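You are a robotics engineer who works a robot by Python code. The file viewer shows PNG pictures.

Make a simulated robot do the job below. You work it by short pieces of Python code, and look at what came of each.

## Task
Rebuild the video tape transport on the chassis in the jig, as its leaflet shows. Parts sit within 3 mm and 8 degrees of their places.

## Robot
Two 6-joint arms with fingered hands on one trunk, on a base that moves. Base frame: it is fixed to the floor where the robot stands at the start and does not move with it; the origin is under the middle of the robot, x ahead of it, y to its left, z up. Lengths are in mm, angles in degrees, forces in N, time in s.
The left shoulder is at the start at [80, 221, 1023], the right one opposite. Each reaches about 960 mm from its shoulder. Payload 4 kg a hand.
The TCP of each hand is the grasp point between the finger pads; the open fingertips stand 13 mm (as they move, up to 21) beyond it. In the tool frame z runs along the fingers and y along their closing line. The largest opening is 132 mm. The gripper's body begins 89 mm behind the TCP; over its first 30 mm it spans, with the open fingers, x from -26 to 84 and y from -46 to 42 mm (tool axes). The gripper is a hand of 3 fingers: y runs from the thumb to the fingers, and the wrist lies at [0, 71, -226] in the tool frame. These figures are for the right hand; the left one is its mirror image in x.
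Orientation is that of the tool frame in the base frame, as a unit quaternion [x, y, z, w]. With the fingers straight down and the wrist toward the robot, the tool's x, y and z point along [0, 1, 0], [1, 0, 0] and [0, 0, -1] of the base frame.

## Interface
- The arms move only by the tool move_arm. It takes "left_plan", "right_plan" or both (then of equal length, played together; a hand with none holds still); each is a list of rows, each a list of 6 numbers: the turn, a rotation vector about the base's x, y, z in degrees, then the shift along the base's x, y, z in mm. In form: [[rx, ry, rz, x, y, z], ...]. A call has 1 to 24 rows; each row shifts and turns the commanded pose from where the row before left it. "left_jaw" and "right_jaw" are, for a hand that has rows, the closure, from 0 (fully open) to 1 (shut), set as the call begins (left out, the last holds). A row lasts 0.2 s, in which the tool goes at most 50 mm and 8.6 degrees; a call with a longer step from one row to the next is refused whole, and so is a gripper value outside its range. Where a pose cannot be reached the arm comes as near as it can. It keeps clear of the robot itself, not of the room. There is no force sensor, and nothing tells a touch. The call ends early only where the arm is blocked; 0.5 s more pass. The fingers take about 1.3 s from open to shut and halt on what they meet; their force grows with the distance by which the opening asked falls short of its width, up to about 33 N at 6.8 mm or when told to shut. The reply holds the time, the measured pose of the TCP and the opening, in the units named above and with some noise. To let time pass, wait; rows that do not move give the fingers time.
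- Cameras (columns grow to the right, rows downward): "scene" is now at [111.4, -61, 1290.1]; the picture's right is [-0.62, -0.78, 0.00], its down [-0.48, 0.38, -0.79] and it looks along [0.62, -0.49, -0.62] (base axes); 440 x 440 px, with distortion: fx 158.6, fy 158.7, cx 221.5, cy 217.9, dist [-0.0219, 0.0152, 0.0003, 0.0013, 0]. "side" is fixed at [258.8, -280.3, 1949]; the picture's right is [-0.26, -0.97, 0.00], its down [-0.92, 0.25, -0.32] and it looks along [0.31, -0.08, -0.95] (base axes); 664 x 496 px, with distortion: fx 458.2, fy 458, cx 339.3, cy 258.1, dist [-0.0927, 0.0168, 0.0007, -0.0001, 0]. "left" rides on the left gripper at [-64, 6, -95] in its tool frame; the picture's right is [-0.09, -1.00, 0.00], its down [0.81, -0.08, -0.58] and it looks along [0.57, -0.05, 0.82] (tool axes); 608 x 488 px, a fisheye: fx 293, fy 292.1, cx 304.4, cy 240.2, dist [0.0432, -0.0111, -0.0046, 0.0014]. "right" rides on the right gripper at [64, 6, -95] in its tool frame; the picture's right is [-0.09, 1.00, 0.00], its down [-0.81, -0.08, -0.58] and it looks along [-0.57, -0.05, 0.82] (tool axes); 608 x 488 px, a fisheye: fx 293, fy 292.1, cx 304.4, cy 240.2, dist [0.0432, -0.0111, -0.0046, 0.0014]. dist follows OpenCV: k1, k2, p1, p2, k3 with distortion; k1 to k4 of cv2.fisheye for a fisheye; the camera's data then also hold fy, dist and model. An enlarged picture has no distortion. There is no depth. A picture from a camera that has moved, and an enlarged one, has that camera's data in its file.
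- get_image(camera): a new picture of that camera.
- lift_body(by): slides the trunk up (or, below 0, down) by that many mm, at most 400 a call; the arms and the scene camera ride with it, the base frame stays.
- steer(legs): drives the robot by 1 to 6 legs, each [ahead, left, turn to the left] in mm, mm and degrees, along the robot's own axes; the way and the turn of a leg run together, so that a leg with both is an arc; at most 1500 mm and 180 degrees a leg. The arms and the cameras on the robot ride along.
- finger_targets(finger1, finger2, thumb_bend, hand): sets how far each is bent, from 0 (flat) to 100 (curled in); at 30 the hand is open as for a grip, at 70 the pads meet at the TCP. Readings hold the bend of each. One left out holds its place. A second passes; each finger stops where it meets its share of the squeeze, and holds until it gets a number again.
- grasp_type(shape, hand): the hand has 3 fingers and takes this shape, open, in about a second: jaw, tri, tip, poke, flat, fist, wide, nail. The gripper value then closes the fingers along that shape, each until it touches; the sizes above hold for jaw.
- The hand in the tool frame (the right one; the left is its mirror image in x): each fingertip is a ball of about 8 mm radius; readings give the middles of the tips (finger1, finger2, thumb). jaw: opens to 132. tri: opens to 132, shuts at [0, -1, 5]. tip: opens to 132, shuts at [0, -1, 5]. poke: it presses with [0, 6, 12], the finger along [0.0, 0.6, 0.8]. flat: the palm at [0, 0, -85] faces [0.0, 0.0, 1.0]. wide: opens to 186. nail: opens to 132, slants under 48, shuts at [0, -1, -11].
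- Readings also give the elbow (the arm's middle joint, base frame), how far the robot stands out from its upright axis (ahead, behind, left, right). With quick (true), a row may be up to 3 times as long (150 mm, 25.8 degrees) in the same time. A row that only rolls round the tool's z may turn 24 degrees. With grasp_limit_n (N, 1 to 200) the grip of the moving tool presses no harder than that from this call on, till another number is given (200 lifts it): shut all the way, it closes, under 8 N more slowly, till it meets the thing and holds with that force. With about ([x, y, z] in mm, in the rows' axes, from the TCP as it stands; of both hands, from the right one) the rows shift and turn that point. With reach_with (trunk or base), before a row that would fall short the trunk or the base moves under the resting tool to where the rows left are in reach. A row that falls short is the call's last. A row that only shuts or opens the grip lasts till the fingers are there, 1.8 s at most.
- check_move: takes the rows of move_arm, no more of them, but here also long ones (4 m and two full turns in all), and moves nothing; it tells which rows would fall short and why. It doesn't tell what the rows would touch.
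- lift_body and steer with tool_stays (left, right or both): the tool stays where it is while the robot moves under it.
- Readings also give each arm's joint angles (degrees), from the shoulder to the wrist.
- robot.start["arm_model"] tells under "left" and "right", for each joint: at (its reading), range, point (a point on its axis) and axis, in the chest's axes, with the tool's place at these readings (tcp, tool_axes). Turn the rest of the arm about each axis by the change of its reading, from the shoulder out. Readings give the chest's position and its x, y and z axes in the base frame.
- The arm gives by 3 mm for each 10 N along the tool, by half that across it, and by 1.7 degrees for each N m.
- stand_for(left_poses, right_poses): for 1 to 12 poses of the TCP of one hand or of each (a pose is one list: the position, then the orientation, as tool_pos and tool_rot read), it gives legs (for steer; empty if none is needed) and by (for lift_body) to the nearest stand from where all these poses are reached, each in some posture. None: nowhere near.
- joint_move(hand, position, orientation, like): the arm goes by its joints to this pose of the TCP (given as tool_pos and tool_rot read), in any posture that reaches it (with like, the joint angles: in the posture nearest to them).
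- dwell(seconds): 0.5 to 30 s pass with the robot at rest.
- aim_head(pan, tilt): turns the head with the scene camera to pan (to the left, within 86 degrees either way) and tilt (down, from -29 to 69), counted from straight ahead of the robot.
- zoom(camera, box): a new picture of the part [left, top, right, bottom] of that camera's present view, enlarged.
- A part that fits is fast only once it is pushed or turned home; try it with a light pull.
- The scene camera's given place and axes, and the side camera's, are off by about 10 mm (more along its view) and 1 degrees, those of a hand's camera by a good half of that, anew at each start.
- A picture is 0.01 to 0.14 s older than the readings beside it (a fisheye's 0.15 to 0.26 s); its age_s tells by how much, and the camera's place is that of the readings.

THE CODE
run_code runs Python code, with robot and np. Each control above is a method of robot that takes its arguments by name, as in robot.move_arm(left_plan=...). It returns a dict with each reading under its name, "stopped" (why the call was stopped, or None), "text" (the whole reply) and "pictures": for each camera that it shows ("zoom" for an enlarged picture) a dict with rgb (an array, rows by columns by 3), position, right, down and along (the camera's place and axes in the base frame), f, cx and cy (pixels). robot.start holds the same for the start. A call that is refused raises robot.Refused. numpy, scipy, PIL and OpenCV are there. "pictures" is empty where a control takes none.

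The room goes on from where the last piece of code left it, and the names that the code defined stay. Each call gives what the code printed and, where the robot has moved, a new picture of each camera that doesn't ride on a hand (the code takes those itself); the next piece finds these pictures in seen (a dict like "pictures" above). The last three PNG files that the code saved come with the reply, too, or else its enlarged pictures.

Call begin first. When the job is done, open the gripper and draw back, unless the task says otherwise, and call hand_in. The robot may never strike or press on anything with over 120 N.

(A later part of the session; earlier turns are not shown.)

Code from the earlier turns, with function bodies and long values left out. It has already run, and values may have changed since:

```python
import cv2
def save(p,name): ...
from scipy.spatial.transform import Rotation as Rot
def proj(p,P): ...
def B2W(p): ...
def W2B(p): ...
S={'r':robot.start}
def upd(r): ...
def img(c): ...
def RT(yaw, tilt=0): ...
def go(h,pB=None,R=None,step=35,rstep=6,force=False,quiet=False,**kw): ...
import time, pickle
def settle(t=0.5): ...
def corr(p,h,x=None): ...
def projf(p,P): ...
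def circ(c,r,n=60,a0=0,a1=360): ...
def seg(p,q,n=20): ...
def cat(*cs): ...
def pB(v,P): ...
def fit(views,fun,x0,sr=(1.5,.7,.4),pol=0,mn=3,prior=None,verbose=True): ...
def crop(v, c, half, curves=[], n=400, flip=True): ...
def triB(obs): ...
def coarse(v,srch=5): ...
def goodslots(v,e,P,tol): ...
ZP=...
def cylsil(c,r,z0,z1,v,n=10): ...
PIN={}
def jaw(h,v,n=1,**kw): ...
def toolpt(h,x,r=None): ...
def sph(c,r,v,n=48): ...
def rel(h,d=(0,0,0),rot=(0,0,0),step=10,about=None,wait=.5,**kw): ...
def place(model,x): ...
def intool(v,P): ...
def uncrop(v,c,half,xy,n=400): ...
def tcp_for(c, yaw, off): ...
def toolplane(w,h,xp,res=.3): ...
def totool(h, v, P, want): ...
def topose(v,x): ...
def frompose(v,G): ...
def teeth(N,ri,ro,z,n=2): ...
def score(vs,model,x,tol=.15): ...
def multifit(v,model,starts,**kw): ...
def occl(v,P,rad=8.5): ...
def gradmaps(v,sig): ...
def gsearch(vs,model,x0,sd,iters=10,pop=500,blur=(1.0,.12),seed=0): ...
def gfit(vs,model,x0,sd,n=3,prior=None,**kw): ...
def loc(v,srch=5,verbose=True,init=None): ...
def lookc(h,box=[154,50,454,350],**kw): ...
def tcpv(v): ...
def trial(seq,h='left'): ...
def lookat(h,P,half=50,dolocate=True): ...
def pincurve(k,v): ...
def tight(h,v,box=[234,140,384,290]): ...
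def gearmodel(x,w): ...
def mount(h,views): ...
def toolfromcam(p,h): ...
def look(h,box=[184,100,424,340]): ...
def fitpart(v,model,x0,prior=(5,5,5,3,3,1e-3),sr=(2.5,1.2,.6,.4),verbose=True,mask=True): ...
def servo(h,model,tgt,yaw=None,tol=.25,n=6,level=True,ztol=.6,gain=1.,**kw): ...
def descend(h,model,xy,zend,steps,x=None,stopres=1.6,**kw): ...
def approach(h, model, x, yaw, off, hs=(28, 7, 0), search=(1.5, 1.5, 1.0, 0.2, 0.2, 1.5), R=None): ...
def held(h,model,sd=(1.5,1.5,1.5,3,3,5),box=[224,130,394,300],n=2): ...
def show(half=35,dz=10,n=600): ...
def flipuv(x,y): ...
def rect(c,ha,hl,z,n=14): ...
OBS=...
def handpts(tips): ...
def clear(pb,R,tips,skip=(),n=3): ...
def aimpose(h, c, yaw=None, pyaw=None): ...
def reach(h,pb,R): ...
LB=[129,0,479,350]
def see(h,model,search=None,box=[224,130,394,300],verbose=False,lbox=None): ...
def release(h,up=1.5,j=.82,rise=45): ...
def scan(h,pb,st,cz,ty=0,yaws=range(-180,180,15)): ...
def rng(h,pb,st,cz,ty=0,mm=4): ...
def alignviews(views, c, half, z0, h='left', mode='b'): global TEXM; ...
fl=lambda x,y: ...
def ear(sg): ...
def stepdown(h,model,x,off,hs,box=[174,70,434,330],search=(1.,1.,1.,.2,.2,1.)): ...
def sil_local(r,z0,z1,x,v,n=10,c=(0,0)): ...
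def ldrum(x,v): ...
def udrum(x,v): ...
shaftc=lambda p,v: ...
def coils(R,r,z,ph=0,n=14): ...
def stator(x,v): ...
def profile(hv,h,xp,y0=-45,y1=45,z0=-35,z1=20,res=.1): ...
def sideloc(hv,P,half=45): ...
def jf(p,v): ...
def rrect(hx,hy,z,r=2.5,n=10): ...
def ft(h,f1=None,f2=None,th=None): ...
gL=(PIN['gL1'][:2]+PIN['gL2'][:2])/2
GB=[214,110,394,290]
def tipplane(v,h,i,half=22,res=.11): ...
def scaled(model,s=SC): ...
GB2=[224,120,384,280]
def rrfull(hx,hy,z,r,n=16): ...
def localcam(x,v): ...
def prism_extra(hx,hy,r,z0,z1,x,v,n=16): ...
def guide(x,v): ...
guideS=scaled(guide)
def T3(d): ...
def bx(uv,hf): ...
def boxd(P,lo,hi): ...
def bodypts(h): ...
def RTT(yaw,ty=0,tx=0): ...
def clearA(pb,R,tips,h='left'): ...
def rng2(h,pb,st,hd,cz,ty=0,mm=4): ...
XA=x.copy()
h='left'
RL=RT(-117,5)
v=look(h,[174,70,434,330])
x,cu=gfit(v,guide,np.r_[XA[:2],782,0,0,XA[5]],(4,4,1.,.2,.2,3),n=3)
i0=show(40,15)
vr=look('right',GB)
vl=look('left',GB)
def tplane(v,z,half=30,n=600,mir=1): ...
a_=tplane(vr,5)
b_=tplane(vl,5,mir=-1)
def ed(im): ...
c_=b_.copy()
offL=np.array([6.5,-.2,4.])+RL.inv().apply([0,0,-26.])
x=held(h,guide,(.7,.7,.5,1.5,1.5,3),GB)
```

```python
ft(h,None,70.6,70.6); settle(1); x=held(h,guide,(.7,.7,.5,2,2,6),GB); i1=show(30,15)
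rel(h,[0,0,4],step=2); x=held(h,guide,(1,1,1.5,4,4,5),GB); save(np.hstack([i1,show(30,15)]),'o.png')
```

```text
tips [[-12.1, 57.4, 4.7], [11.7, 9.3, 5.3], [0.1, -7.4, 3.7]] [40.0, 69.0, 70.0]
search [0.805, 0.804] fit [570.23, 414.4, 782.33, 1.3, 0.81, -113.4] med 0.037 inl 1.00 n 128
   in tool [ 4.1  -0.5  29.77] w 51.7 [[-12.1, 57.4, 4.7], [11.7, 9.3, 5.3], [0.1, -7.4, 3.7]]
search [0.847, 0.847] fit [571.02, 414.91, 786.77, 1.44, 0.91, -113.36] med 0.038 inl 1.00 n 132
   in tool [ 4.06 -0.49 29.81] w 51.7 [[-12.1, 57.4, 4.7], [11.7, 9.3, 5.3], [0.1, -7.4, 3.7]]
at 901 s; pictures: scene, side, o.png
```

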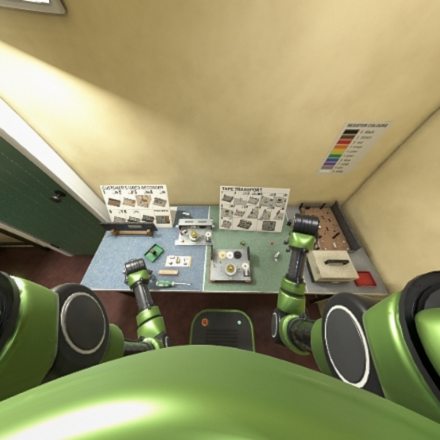

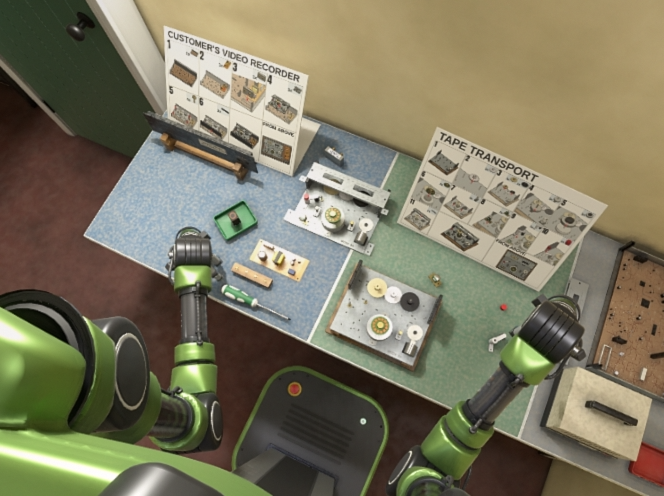

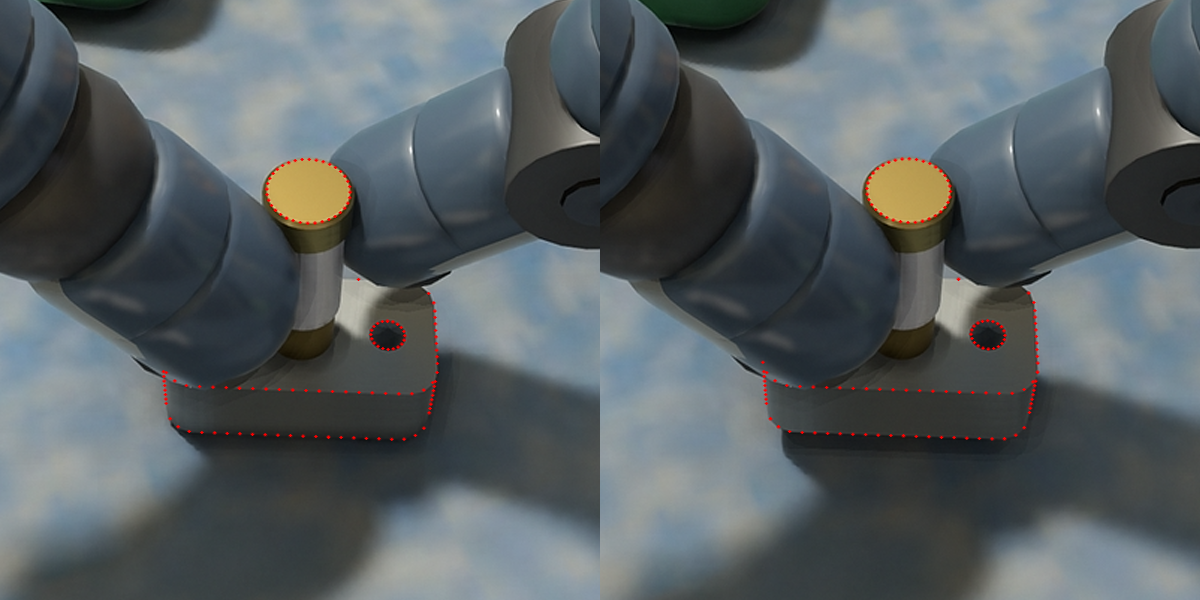

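```python
gLyaw=np.degrees(np.arctan2(PIN['gL2'][1]-PIN['gL1'][1],PIN['gL2'][0]-PIN['gL1'][0])); gLyaw=gLyaw-360 if gLyaw>0 else gLyaw; print(gL,gLyaw)
rel(h,[0,0,30],step=6,wait=0); rel(h,[0,0,80],step=14,wait=0)
pb,R=aimpose(h,np.r_[gL,ZP+75],pyaw=gLyaw); print(pb,reach(h,pb,R))
go(h,[590,200,925],RT(-150,5),step=18,rstep=3); go(h,pb,R,step=18,rstep=3); settle()
S['inl']=0; x=see(h,guideS,search=(1,1,1,2,2,2),box=GB2,verbose=True)
v=S['last'][0]; save(np.hstack([show(30,15),crop(v,np.r_[gL,ZP+10],50,[pincurve(k,v) for k in('gL1','gL2','capstan','tail')],n=600)]),'o.png')
```

```text
[584.8   -4.91] -180.20959151786568
[585.24   2.49 917.13] (29, array([ -37.,  -12.,    0.,  116.,  -17.,  -68., -143.]))
left at [591.4 201.6 924. ] yaw -150.2 tilt 5.2 w 51.8 mg 22
left at [584.6   1.7 917.8] yaw 176.7 tilt 6.6 w 51.8 mg 23
loc [0.03, -0.02, -0.05, 1.24, 1.42, -0.87] slots 12 med 0.057
search [0.716, 0.716] fit [584.47, -5.37, 885.97, -0.12, -0.04, 179.66] med 0.036 inl 1.00 n 123
part [584.47, -5.37, 885.97, -0.12, -0.04, 179.66] slip [0.21, -0.3, 0.08] 0.5 deg inl 0.85 slots 12 w 51.8
at 911 s; pictures: scene, side, o.png
```

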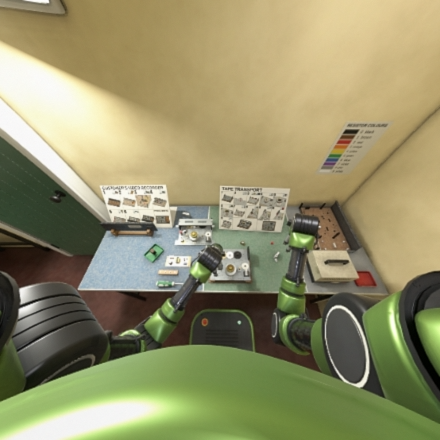

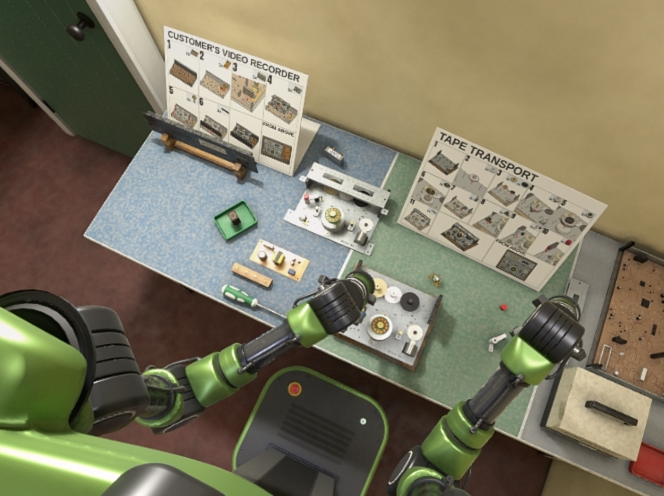

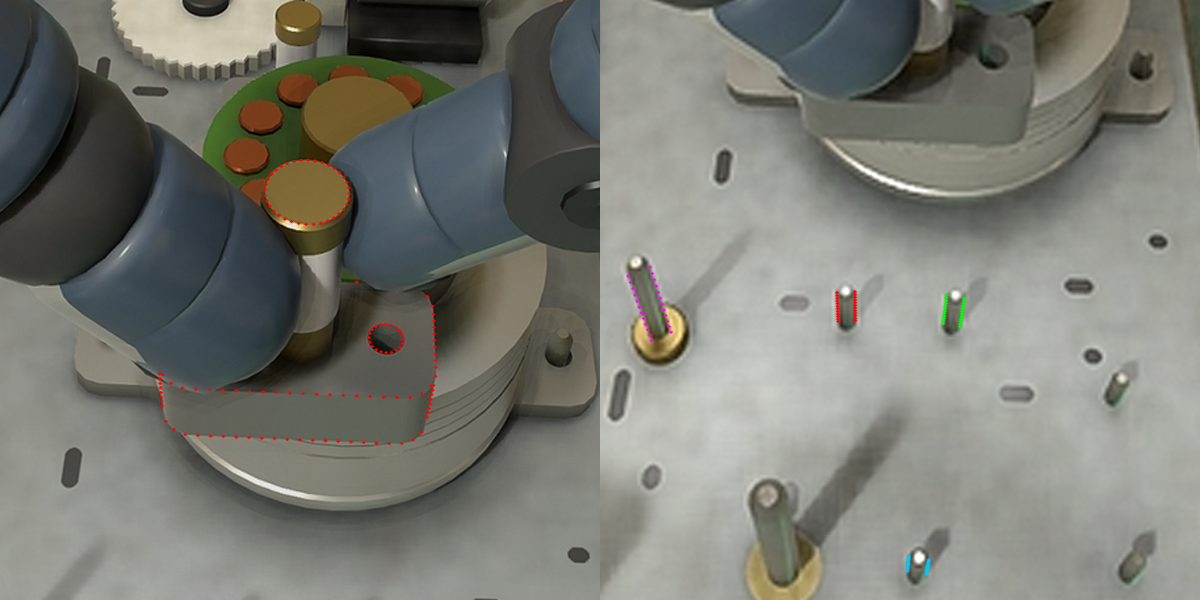

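```python
rel(h,[gL[0]-x[0],gL[1]-x[1],ZP+38-x[2]],step=8)
x=servo(h,guideS,[gL[0],gL[1],ZP+24],yaw=gLyaw,gain=.6,tol=.5,ztol=1,n=3,box=GB2)
x=servo(h,guideS,[gL[0],gL[1],ZP+15.5],yaw=gLyaw,gain=.5,tol=.3,n=5,box=GB2)
v=S['last'][1]; save(np.hstack([crop(v,np.r_[gL,ZP+15],28,[S['last'][3]]+[pincurve(k,v) for k in('gL1','gL2')],n=600),cv2.resize(img(h)['rgb'],(748,600))]),'o.png')
```

```text
part [585.33, -5.66, 850.92, 0.03, 0.04, 179.76] slip [0.12, 0.06, 0.26] 0.2 deg inl 0.81 slots 16 w 51.7
part [584.23, -5.38, 835.72, 0.08, 0.06, 179.75] slip [0.06, 0.03, 0.14] 0.1 deg inl 0.80 slots 16 w 51.7
part [584.18, -4.77, 837.09, 0.12, 0.11, 179.75] slip [0.02, 0.01, 0.07] 0.1 deg inl 0.83 slots 16 w 51.7
part [585.08, -5.05, 837.42, 0.08, 0.15, 179.66] slip [-0.02, -0.0, -0.04] 0.1 deg inl 0.83 slots 16 w 51.7
part [585.09, -5.03, 837.45, 0.06, 0.15, 179.69] slip [-0.01, -0.0, -0.03] 0.0 deg inl 0.82 slots 16 w 51.7
part [584.5, -5.97, 828.11, 0.08, 0.12, 179.51] slip [-0.02, -0.01, -0.03] 0.2 deg inl 0.87 slots 16 w 51.7
part [584.46, -5.33, 828.55, 0.05, 0.09, 179.49] slip [-0.02, -0.01, -0.04] 0.0 deg inl 0.83 slots 16 w 51.7
part [584.31, -4.58, 828.0, 0.02, 0.05, 179.51] slip [-0.05, -0.0, -0.12] 0.1 deg inl 0.84 slots 16 w 51.7
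part [584.87, -4.4, 828.67, 0.03, 0.02, 179.51] slip [0.03, -0.01, 0.07] 0.0 deg inl 0.82 slots 16 w 51.7
part [584.69, -4.23, 828.63, 0.01, 0.01, 179.49] slip [0.02, 0.0, 0.02] 0.0 deg inl 0.82 slots 16 w 51.7
at 922 s; pictures: scene, side, o.png
```

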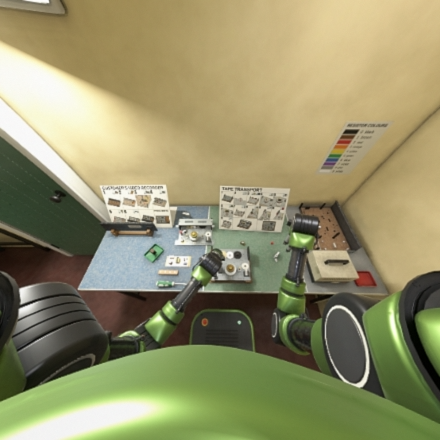

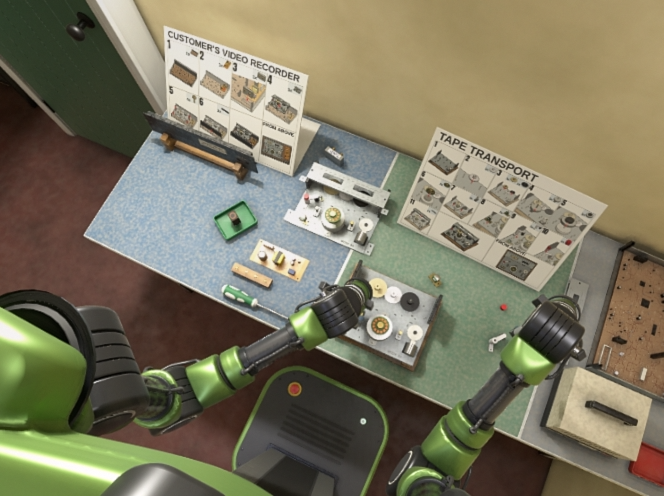

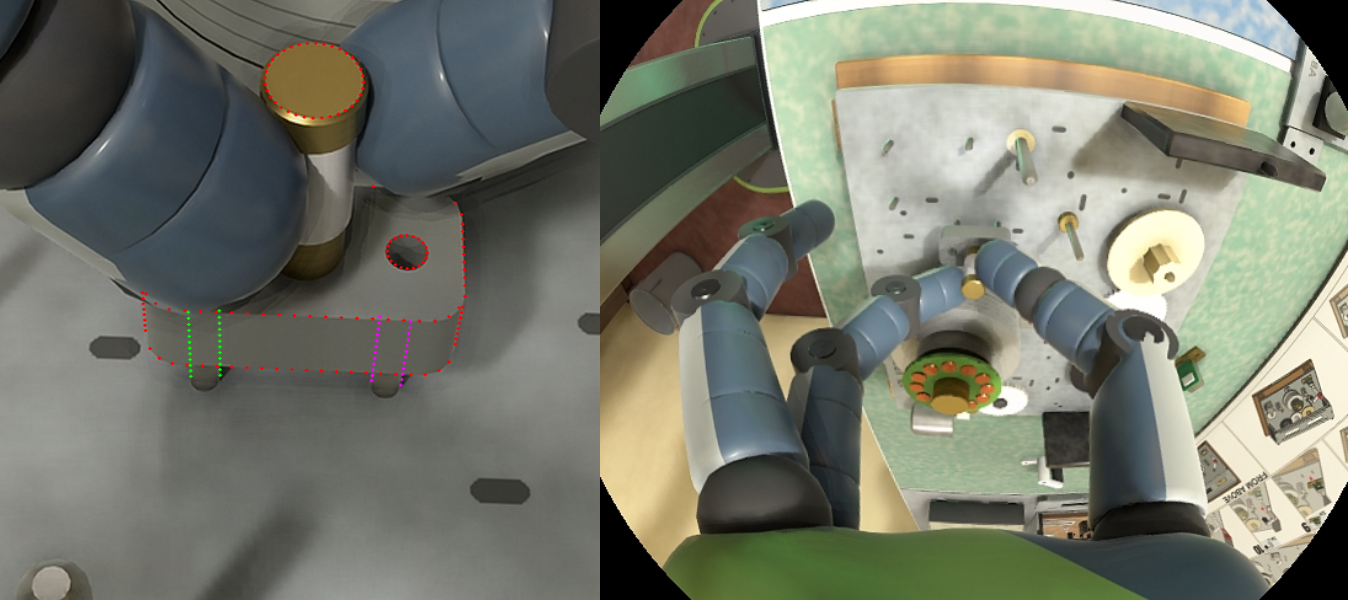

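```python
x=servo(h,guideS,[gL[0],gL[1],ZP+15.3],yaw=gLyaw,gain=.5,tol=.4,n=4,box=GB2)
if np.hypot(*(x[:2]-gL))<.6:
    x=descend(h,guideS,gL,ZP-.3,[2,1.5,1.5,2.5,3,3,1.5,1],x=x,box=GB2)
v=S['last'][1]; save(crop(v,np.r_[gL,ZP+12],28,[S['last'][3]],n=600),'o.png')
```

```text
part [584.69, -4.23, 828.63, 0.01, 0.0, 179.48] slip [-0.0, -0.0, -0.01] 0.0 deg inl 0.81 slots 16 w 51.7
part [585.48, -4.73, 828.08, 0.06, 0.14, 179.46] slip [0.04, 0.03, 0.11] 0.1 deg inl 0.86 slots 16 w 51.7
part [585.13, -5.21, 827.86, 0.06, 0.13, 179.46] slip [-0.03, -0.01, -0.06] 0.0 deg inl 0.87 slots 16 w 51.7
part [585.05, -5.34, 828.33, 0.04, 0.12, 179.46] slip [0.01, -0.0, -0.0] 0.0 deg inl 0.85 slots 16 w 51.7
part [585.06, -5.32, 828.37, 0.02, 0.1, 179.45] slip [-0.02, -0.01, -0.05] 0.0 deg inl 0.86 slots 16 w 51.7
part [584.22, -4.26, 826.18, 0.06, 0.18, 179.36] slip [0.02, 0.05, 0.06] 0.1 deg inl 0.89 slots 16 w 51.7
   lag -0.19  off [-0.58  0.66]
part [584.26, -4.97, 824.95, 0.08, -0.33, 179.39] slip [0.02, -0.25, 0.03] 0.5 deg inl 0.88 slots 16 w 51.7
   lag 0.09  off [-0.54 -0.06]
part [584.69, -4.87, 823.42, 0.11, 0.18, 179.38] slip [0.07, 0.24, 0.12] 0.5 deg inl 0.89 slots 17 w 51.7
   lag 0.05  off [-0.11  0.05]
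part [585.39, -4.92, 821.28, 0.29, 0.37, 179.32] slip [-0.52, 0.14, -0.76] 0.3 deg inl 0.91 slots 17 w 51.7
   lag 0.42  off [ 0.59 -0.01]
part [585.32, -4.93, 818.33, 0.05, 0.01, 179.33] slip [0.18, -0.2, 0.13] 0.5 deg inl 0.89 slots 17 w 51.7
   lag 0.46  off [ 0.52 -0.02]
part [584.69, -5.12, 814.92, -0.26, -1.25, 179.41] slip [0.27, -0.63, 0.22] 1.3 deg inl 0.80 slots 15 w 51.7
   lag 0.05  off [-0.11 -0.21]
part [584.82, -5.09, 813.25, 0.6, -0.12, 179.55] slip [-0.36, 0.57, -0.06] 1.4 deg inl 0.84 slots 15 w 51.7
   lag -0.12  off [ 0.02 -0.17]
part [584.76, -5.12, 813.21, 0.49, -0.11, 179.62] slip [0.08, -0.02, -0.01] 0.1 deg inl 0.86 slots 15 w 51.7
   lag 0.55  off [-0.04 -0.21]
at 936 s; pictures: scene, side, o.png
```

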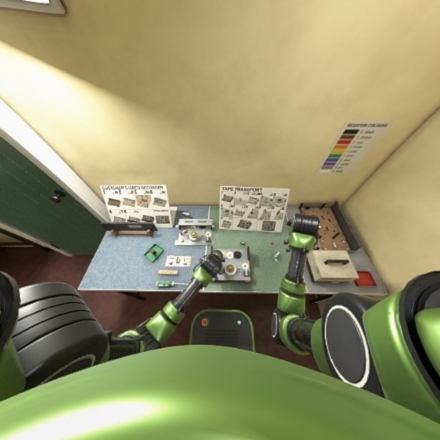

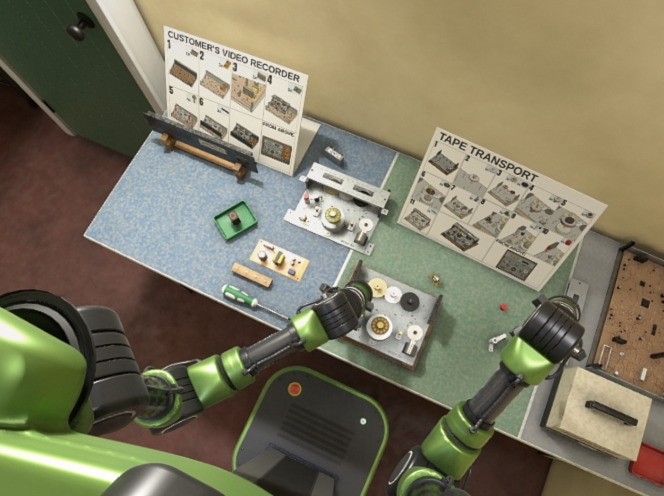

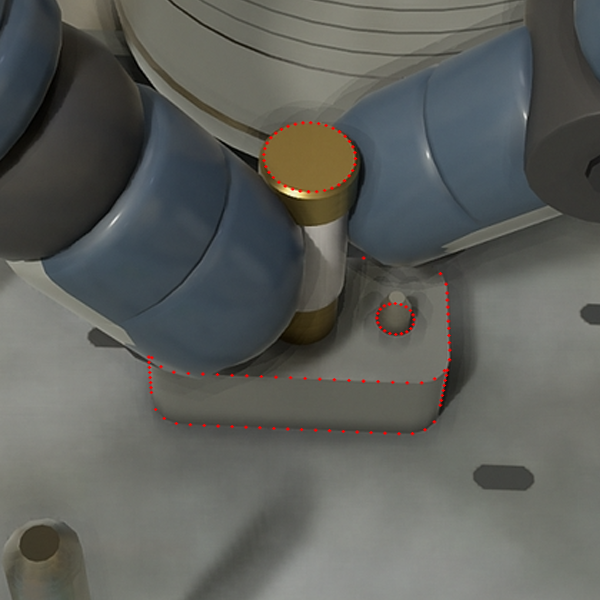

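```python
rel(h,[0,0,.8],wait=0); ft(h,None,65.5,66); settle(2); rel(h,[0,0,45],step=8); rel(h,[0,0,45],step=15)
v=lookc(h,LB); vt=tight(h,v,[204,70,404,270]); x,cu=gfit(vt,guideS,np.r_[gL,ZP,0,0,179.6],(.5,.5,.7,1,1,1),n=2); XGL=x.copy()
save(crop(vt,np.r_[gL,ZP+12],50,[cu],n=600),'o.png')
OBS['guideL']=('c',np.array(gL),4,845.5); OBS['guideLb']=('b',(gL[0]-14,gL[0]+14),(gL[1]-7,gL[1]+7),822.5)
upd(robot.grasp_type(shape='jaw',hand='left')); upd(robot.grasp_type(shape='jaw',hand='right'))
pickle.dump(dict(PIN=PIN,OBS=OBS,XGL=XGL),open('st_g.pk','wb'))
```

```text
tips [[-12.1, 57.4, 4.7], [11.6, 15.1, 5.5], [0.7, -15.8, 3.2]] [40.0, 66.0, 66.0]
loc [0.02, 0.0, -0.05, 1.32, 0.2, -1.43] slots 13 med 0.060
search [0.797, 0.796] fit [584.71, -4.74, 813.19, 0.29, -0.1, 177.64] med 0.052 inl 0.96 n 165
at 945 s; pictures: scene, side, o.png
```

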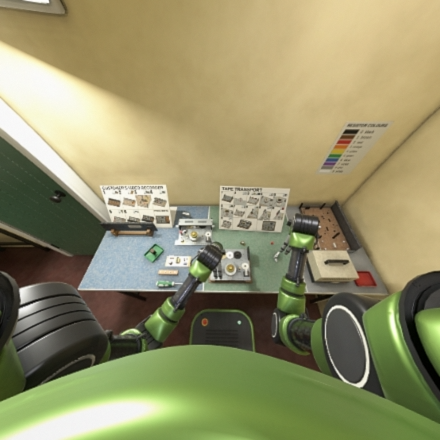

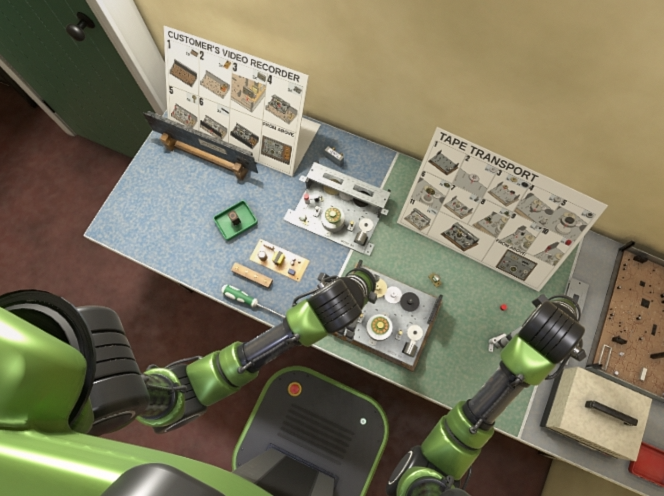

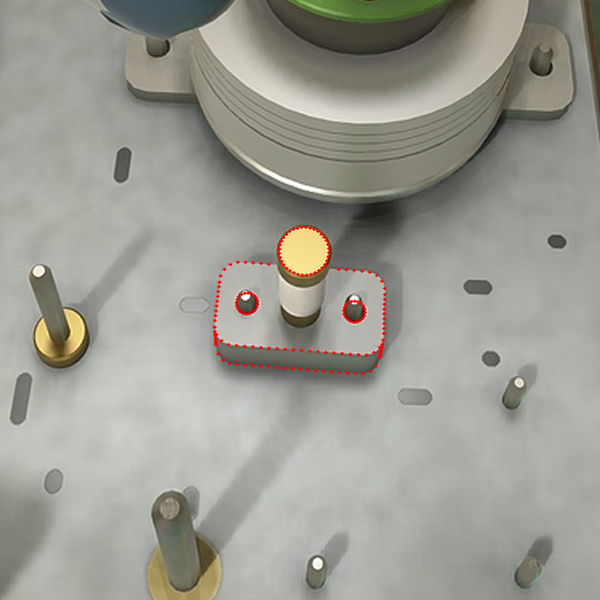

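```python
go('left',[600,60,960],-175); go('left',[620,220,980],-140)
h='right'; ah0=np.array([778,-148,782.]); HV=[]
def viewat(h,c,yaw,ty,dist,hf=50,lat=(0,0)):
    # put the hand so that c lies on the camera's axis at dist
    R=RT(yaw,ty) if np.isscalar(yaw) else yaw; sg=1 if h=='right' else -1
    pt=np.array([sg*64,6,-95.])+dist*np.array([-sg*.40,-.05,.915])+[lat[0],lat[1],0]
    return np.array(c,float)-W2B(R.apply(pt)),R
for yaw,ty in ((145,0),(100,0),(145,-15),(145,20),(165,0),(70,0),(215,0)):
    pb,R=viewat(h,ah0+[0,0,10],yaw,ty,170); print(yaw,ty,pb.round(0),reach(h,pb,R))
```

```text
left at [600.8  62.  959.4] yaw -175.5 tilt 0.1 w 131.6 mg 25
left at [618.5 220.  980.4] yaw -140.1 tilt 0.3 w 131.6 mg 21
145 0 [ 774. -150.  853.] (49, array([ -15.,   11.,    0.,   79.,  -33.,  -66., -123.]))
100 0 [ 774. -146.  853.] (23, array([-17.,  21.,   0.,  66., -40., -92., -82.]))
145 -15 [ 765. -163.  849.] (48, array([  -8.,    3.,    0.,   88.,  -22.,  -54., -124.]))
145 20 [ 786. -133.  850.] (39, array([ -22.,   27.,    0.,   55.,  -45.,  -76., -121.]))
165 0 [ 775. -151.  853.] (26, array([ -12.,    9.,    0.,   82.,  -21.,  -56., -146.]))
70 0 [ 775. -144.  853.] (9, array([ -16.,   28.,    0.,   55.,  -33., -106.,  -57.]))
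215 0 [ 778. -153.  853.] (29, array([ -4.,  10.,   0.,  81.,  23., -57., 143.]))
at 948 s; pictures: scene, side
```

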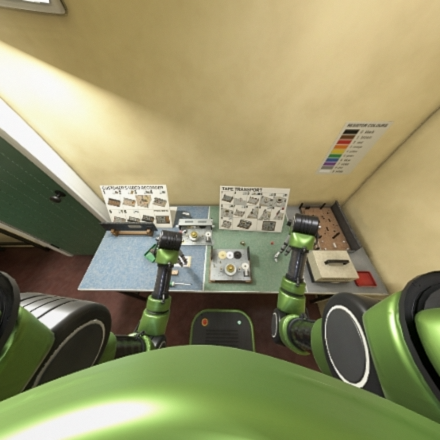

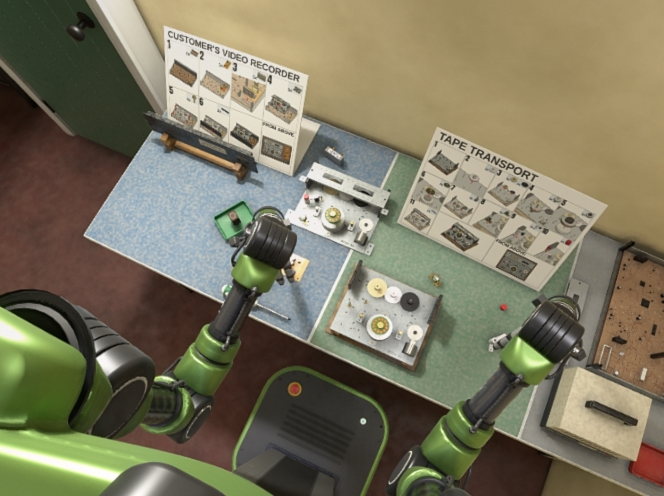

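```python
jaw(h,.55)
go(h,[760,-200,960],145)
for yaw,ty in ((145,0),(100,0),(75,0),(160,-15),(145,22)):
    pb,R=viewat(h,ah0+[0,0,10],yaw,ty,192); cl=clear(pb,R,S['r']['right_fingertips']); print(cl)
    if cl[0][0]<10: continue
    go(h,pb,R); settle(); p=corr(img(h),h); uv=proj(p,B2W(ah0+[0,0,10])); HV.append(look(h,bx(uv,55)))
save(np.vstack([np.hstack([crop(v,ah0+[0,0,10],30,n=500) for v in HV[:3]]),np.hstack([crop(v,ah0+[0,0,10],30,n=500) for v in (HV[3:]+HV)[:3]])]),'o.png')
```

```text
right at [ 760.1 -199.   961.5] yaw 145.0 tilt 0.3 w 59.5 mg 11
[(16.7, 'wallR'), (48.9, 'plate'), (60.7, 'bhub')]
right at [ 766.4 -154.1  872.6] yaw 144.9 tilt 0.3 w 59.5 mg 38
[(53.1, 'wallR'), (56.2, 'plate'), (64.3, 'bhub')]
right at [ 766.9 -149.6  872.7] yaw 100.1 tilt 0.2 w 59.5 mg 19
[(38.1, 'wallR'), (64.1, 'plate'), (76.2, 'jig')]
right at [ 765.3 -140.9  871.3] yaw 74.8 tilt 0.0 w 59.5 mg 6
[(1.4, 'wallR'), (38.9, 'plate'), (55.4, 'jig')]
[(47.0, 'wallR'), (59.7, 'plate'), (67.6, 'bhub')]
right at [ 786.3 -130.7  871.6] yaw 145.2 tilt 22.1 w 59.5 mg 8
at 962 s; pictures: scene, side, o.png
```

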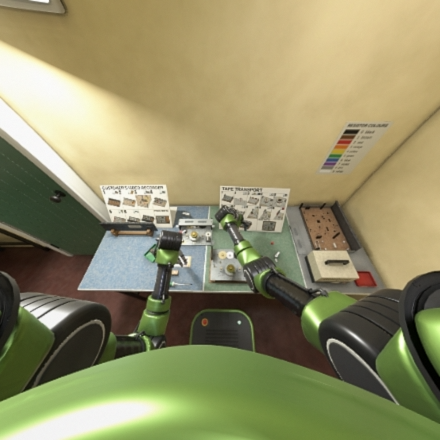

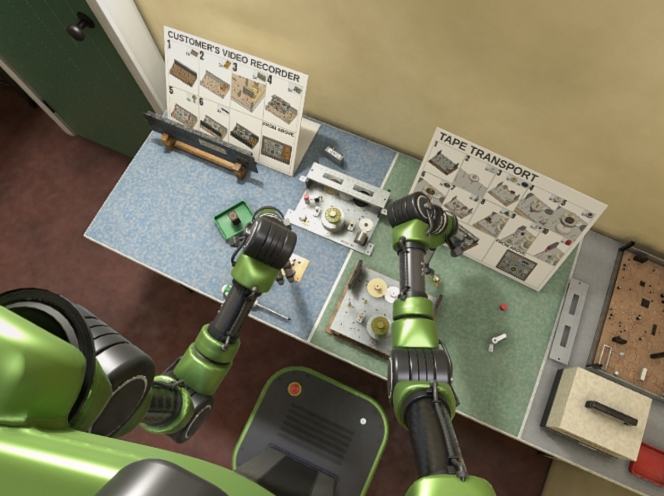

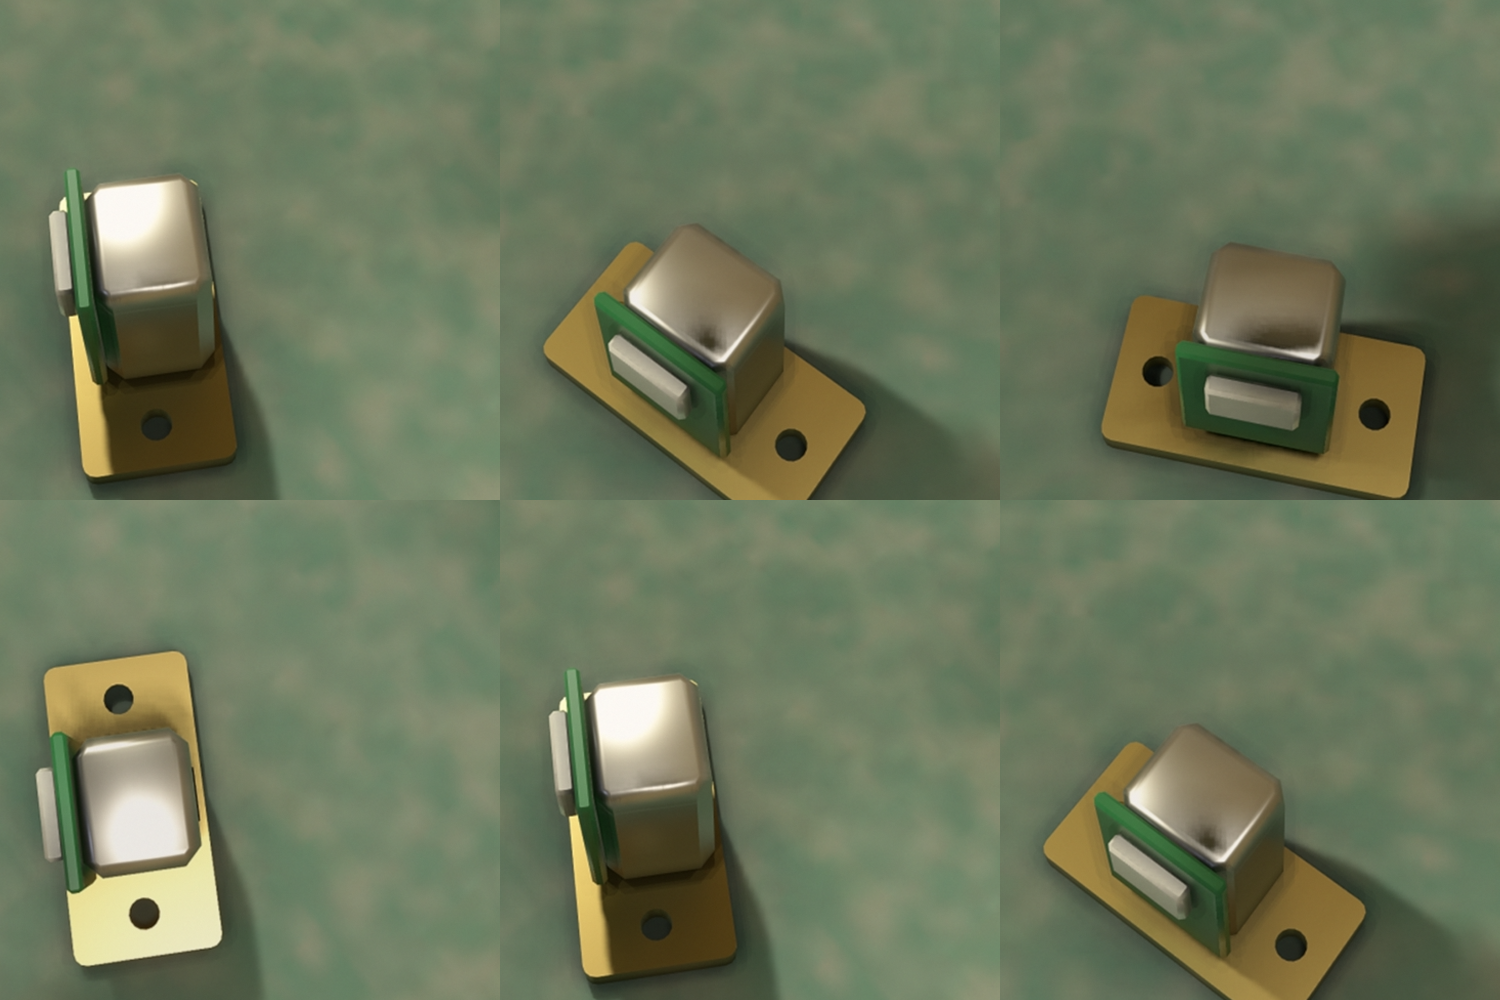

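```python
HA=alignviews(HV,ah0,32,782,'right','g'); c_=ah0+[0,0,10]
def TH_(d):
    X,e=triB([(HA[i],uncrop(HV[i],c_,30,xy,500)) for i,xy in d.items()]); return X
P_=dict(hN=TH_({0:(156,426),1:(291,445),2:(374,414),3:(144,413)}),hF=TH_({2:(157,371),3:(118,199)}),
 bN=TH_({0:(84,305),1:(221,372),2:(334,372),3:(76,391)}),bF=TH_({0:(71,170),1:(101,294),2:(181,343),3:(59,234)}),
 bNb=TH_({0:(99,382),1:(227,455),2:(326,452)}),
 cN=TH_({1:(183,398),2:(298,400),3:(50,359)}),cF=TH_({1:(112,340),2:(208,381),3:(42,270)}),
 top=TH_({0:(146,235),1:(206,294),2:(272,299),3:(133,298)}))
o=(P_['hN']+P_['hF'])/2; u=P_['hN']-P_['hF']; print(o,np.linalg.norm(u),np.degrees(np.arctan2(u[1],u[0])))
yw=np.degrees(np.arctan2(u[1],u[0])); Rz=Rot.from_euler('z',yw,degrees=True)
for k,p in P_.items(): print(k,Rz.inv().apply(p-[o[0],o[1],782]).round(1))
```

```text
align 107 0.01904629472132844 [[-0.6, 0.1, 0.5], [-0.5, -0.4, -0.4], [0.4, 0.5, -0.6], [0.8, -0.2, 0.1]]
[ 763.72 -143.67  784.82] 25.99682426727259 -122.23124404210043
hN [13.  -0.   2.7]
hF [-13.   -0.    2.9]
bN [ 8.  -5.6 30.3]
bF [-8.  -5.6 29.1]
bNb [ 8.2 -6.1  5.7]
cN [ 4.8 -8.3 26.1]
cF [-4.7 -8.1 26.5]
top [ 0.1  1.6 27. ]
at 962 s; pictures: none, as the robot has not moved
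```

```python
def hplate(p): return cat(rrfull(p[0],p[1],p[2],p[3],16),circ([13,0,p[2]],p[4],20),circ([-13,0,p[2]],p[4],20))
def occbox(P,o,lo,hi):
    # is the line from P to the camera o blocked by the box
    d=o-P; lo=np.array(lo);hi=np.array(hi)
    with np.errstate(divide='ignore',invalid='ignore'): t0=(lo-P)/d;t1=(hi-P)/d
    tn=np.minimum(t0,t1).max(1);tf=np.maximum(t0,t1).min(1); return (tf>np.maximum(tn,0)+1e-4)
xh=np.r_[o[:2],782,0,0,yw]
def f_(q,v):
    x=np.r_[q[:2],782,0,0,q[2]]; m=hplate(q[3:]); k=~occbox(hplate([18,9,3,1.5,1.8])[0],localcam(xh,v),[-9.5,-9.5,3.2],[9.5,9.3,31]); return place((m[0][k],m[1][k]),x)
q=fit(HA,f_,[o[0],o[1],yw,18,9,3,1.5,1.8],sr=(1,.6,.4)); xh=np.r_[q[:2],782,0,0,q[2]]; HQ=q
def lortho(v,x,plane,val,half=22,n=440,c=(0,0)):
    g=(np.arange(n)-(n-1)/2)*2*half/n; U,Vv=np.meshgrid(g+c[0],-g+c[1]); K=np.full_like(U,val)
    P=np.stack({'z':[U,Vv,K],'y':[U,K,Vv],'x':[K,U,Vv]}[plane],-1).reshape(-1,3); P=place((P,P),x)[0]
    uv=pB(v,P).reshape(n,n,2).astype(np.float32); im=cv2.remap(v['rgb'],uv[...,0],uv[...,1],cv2.INTER_CUBIC).copy()
    for a in range(-200,201,5):
        for b in range(-200,201,5):
            if abs(a-c[0])<half and abs(b-c[1])<half: cv2.circle(im,(int(round((a-c[0])*n/2/half+(n-1)/2)),int(round(-(b-c[1])*n/2/half+(n-1)/2))),2 if a%10==0 and b%10==0 else 1,(255,0,0) if a*b else (0,0,255),-1)
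    return im
save(np.vstack([np.hstack([lortho(v,xh,'z',28) for v in HA]),np.hstack([lortho(HA[2],xh,'y',-6.4,c=(0,15)),lortho(HA[1],xh,'y',-6.4,c=(0,15)),lortho(HA[0],xh,'x',8,c=(0,15)),lortho(HA[1],xh,'x',8,c=(0,15))])]),'o.png')
```

```text
fit [763.72, -143.66, -122.31, 17.99, 9.0, 2.97, 1.64, 1.83] med 0.019 inl 1.00 n 252
at 962 s; pictures: o.png
```

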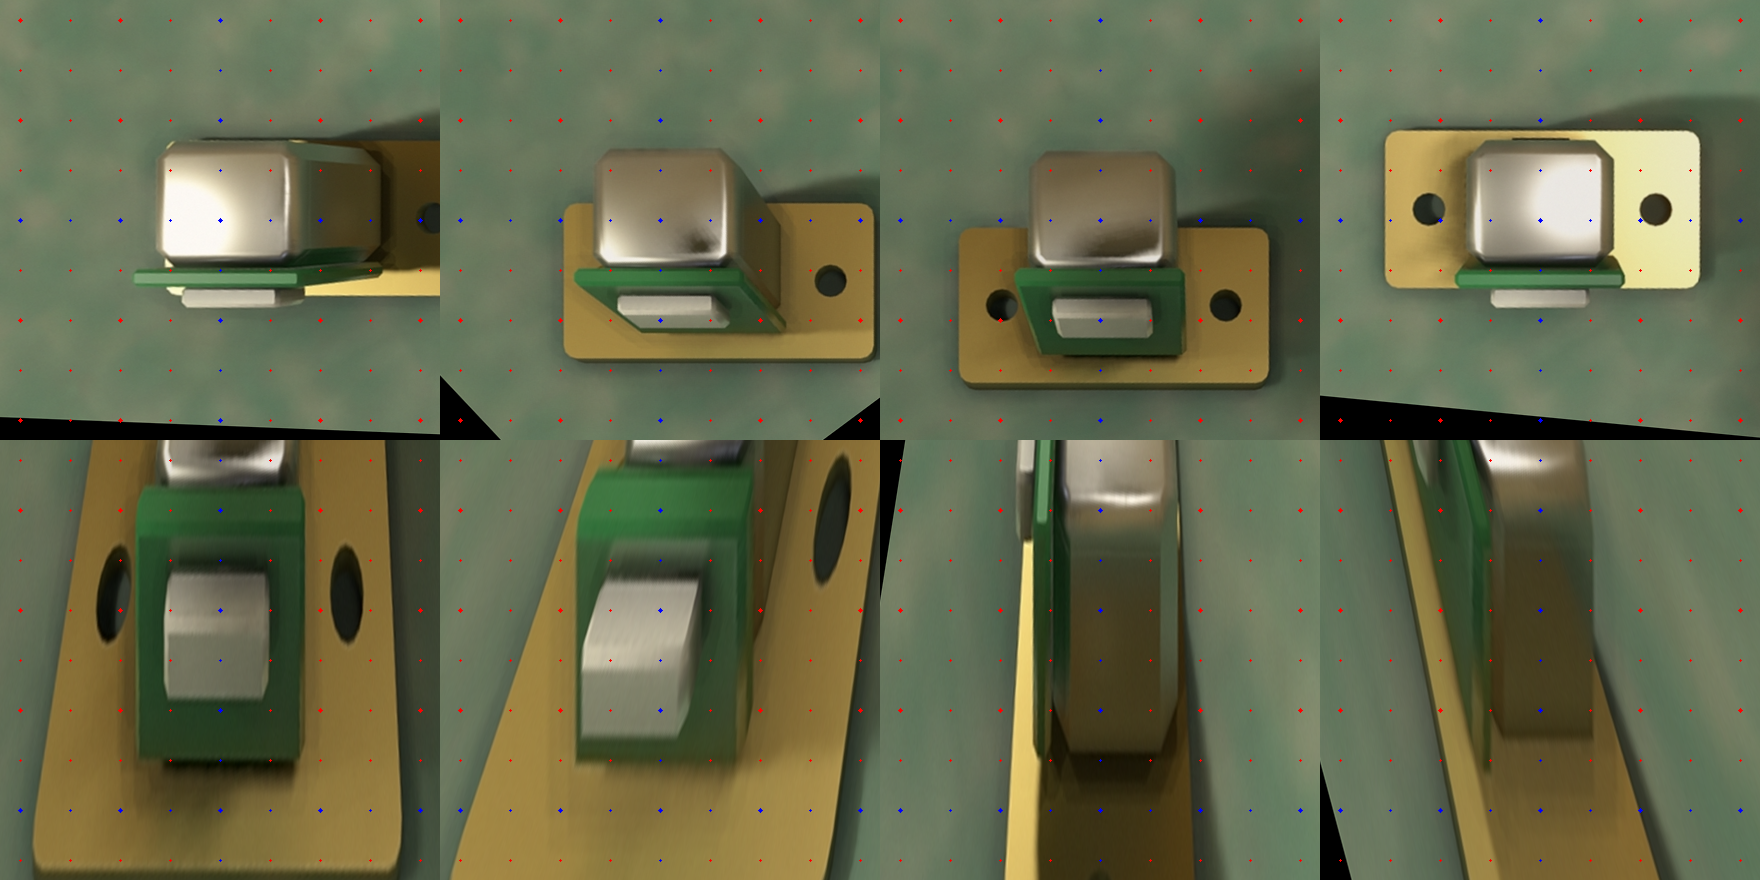

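```python
def hm(p,x,v):
    # p: board y0,y1,hx,ztop ; box hx,y1,ztop
    o=localcam(x,v)
    pl=cat(hplate([18,9,3,1.64,1.83]),prism_extra(18,9,1.64,0,3,x,v)); k=~occbox(pl[0],o,[-8.8,-7,3.2],[8.8,8.6,30.3])&~occbox(pl[0],o,[-5.5,-9.2,16],[5.5,-6,25])
    bd=cat(seg([-7,p[0],p[3]],[7,p[0],p[3]],14),seg([7,p[1],p[3]],[-7,p[1],p[3]],14),seg([p[2],p[0],7],[p[2],p[0],27],14),seg([-p[2],-6.1,p[3]],[-p[2],-5.2,p[3]],3))
    bo=cat(seg([5,p[5],p[6]],[-5,p[5],p[6]],12),seg([-p[4],5.5,p[6]],[-p[4],-2.5,p[6]],12))
    return cat((pl[0][k],pl[1][k]),bd,bo)
hp0=np.array([-6.5,-4.9,8.3,29.3,7,7.8,28])
hp=fit([HA[0],HA[3],HA[1]],lambda p,v:place(hm(p,xh,v),xh),hp0,sr=(.5,.35,.3),prior=[.5,.5,.5,1,.5,.5,1])
ahead=lambda x,v:hm(hp,x,v); aheadS=scaled(ahead)
save(np.hstack([crop(v,xh[:3]+[0,0,12],24,[place(ahead(xh,v),xh)],n=560) for v in (HA[0],HA[1],HA[3])]),'o.png')
hc=(np.array(PIN['h1'][:2])+PIN['h2'][:2])/2; hyaw=np.degrees(np.arctan2(PIN['h2'][1]-PIN['h1'][1],PIN['h2'][0]-PIN['h1'][0])); print(hc,hyaw)
offH=np.array([0,1.2,26.5])
for nm,c,yaw in (('pick',xh[:3],xh[5]+270),('place',np.r_[hc,ZP],hyaw+270)):
    R=RT(yaw); pb=c-W2B(R.apply(offH))
    for w in (15,20,25): print(nm,w,clear(pb,R,[[12,w,5],[-12,w,5],[0,-w,4]],('h1','h2'),4))
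    print(reach(h,pb,R),reach(h,pb+[0,0,90],R))
```

```text
fit [-6.64, -4.8, 8.5, 28.23, 6.59, 7.98, 27.63] med 0.019 inl 0.98 n 372
[548.65  19.26] -90.1300479586532
pick 15 [(13.3, 'plate'), (20.0, 'wallR'), (20.3, 'jig'), (36.7, 'bhub')]
pick 20 [(10.7, 'plate'), (17.5, 'jig'), (20.1, 'wallR'), (35.9, 'bhub')]
pick 25 [(8.2, 'plate'), (14.3, 'jig'), (20.2, 'wallR'), (35.0, 'bhub')]
(51, array([ -16.,   11.,    0.,   73.,  -34.,  -59., -121.])) (42, array([ -16.,    9.,    0.,   90.,  -30.,  -72., -130.]))
place 15 [(8.1, 'post'), (11.9, 'guideL'), (12.5, 'plate'), (13.3, 'guideLb')]
place 20 [(6.6, 'post'), (11.1, 'guideL'), (11.3, 'tail'), (12.5, 'guideLb')]
place 25 [(5.1, 'post'), (9.3, 'tail'), (10.6, 'guideL'), (12.5, 'guideLb')]
(46, array([ -50.,  -10.,    0.,  101.,  -33.,  -67., -123.])) (31, array([ -50.,   -9.,    0.,  116.,  -31.,  -80., -131.]))
at 962 s; pictures: o.png
```

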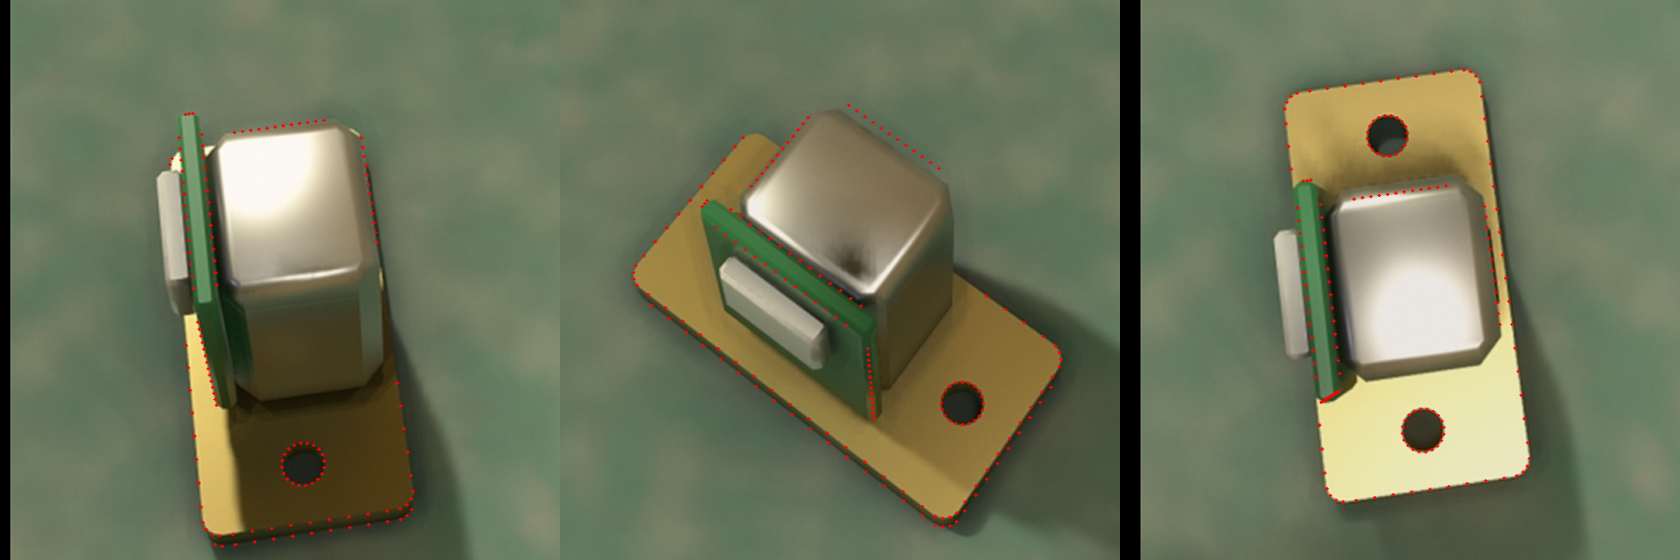

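```python
RH=RT(xh[5]+270); jaw(h,.76,grasp_limit_n=6)
go(h,xh[:3]-W2B(RH.apply(offH))+[0,0,62],RH); settle()
v=look(h,[174,70,434,330]); x,cu=gfit(v,ahead,xh,(2,2,1.,.2,.2,2),n=2); S['last']=(v,v,x,cu)
x=stepdown(h,ahead,x,offH,[34,14,3,0],box=GB); print(S['r']['right_fingertips'])
save(np.hstack([show(30,12),cv2.resize(img(h)['rgb'],(748,600))]),'o.png')
```

```text
right at [ 765.  -144.1  872.1] yaw 147.8 tilt 0.1 w 30.9 mg 37
search [0.841, 0.84] fit [763.12, -143.29, 781.83, -0.24, -0.12, -122.05] med 0.047 inl 0.93 n 113
search [0.855] fit [764.51, -143.15, 781.14, -0.25, -1.13, -122.51] med 0.041 inl 0.97 n 120
   in tool [-0.93  0.1  59.38]
search [0.864] fit [764.12, -142.43, 783.06, 2.4, -2.67, -122.4] med 0.046 inl 0.98 n 126
   in tool [-0.1   1.68 40.75]
search [0.857] fit [764.71, -142.96, 781.93, 2.46, -2.81, -122.43] med 0.055 inl 1.00 n 120
   in tool [-0.12  1.15 30.2 ]
search [0.857] fit [765.6, -142.37, 781.74, 2.46, -2.93, -122.39] med 0.060 inl 0.99 n 115
   in tool [-0.13  0.92 26.52]
[[11.4, 23.9, 5.2], [-11.6, 24.2, 5.8], [-0.8, -25.2, 3.8]]
at 971 s; pictures: scene, side, o.png
```

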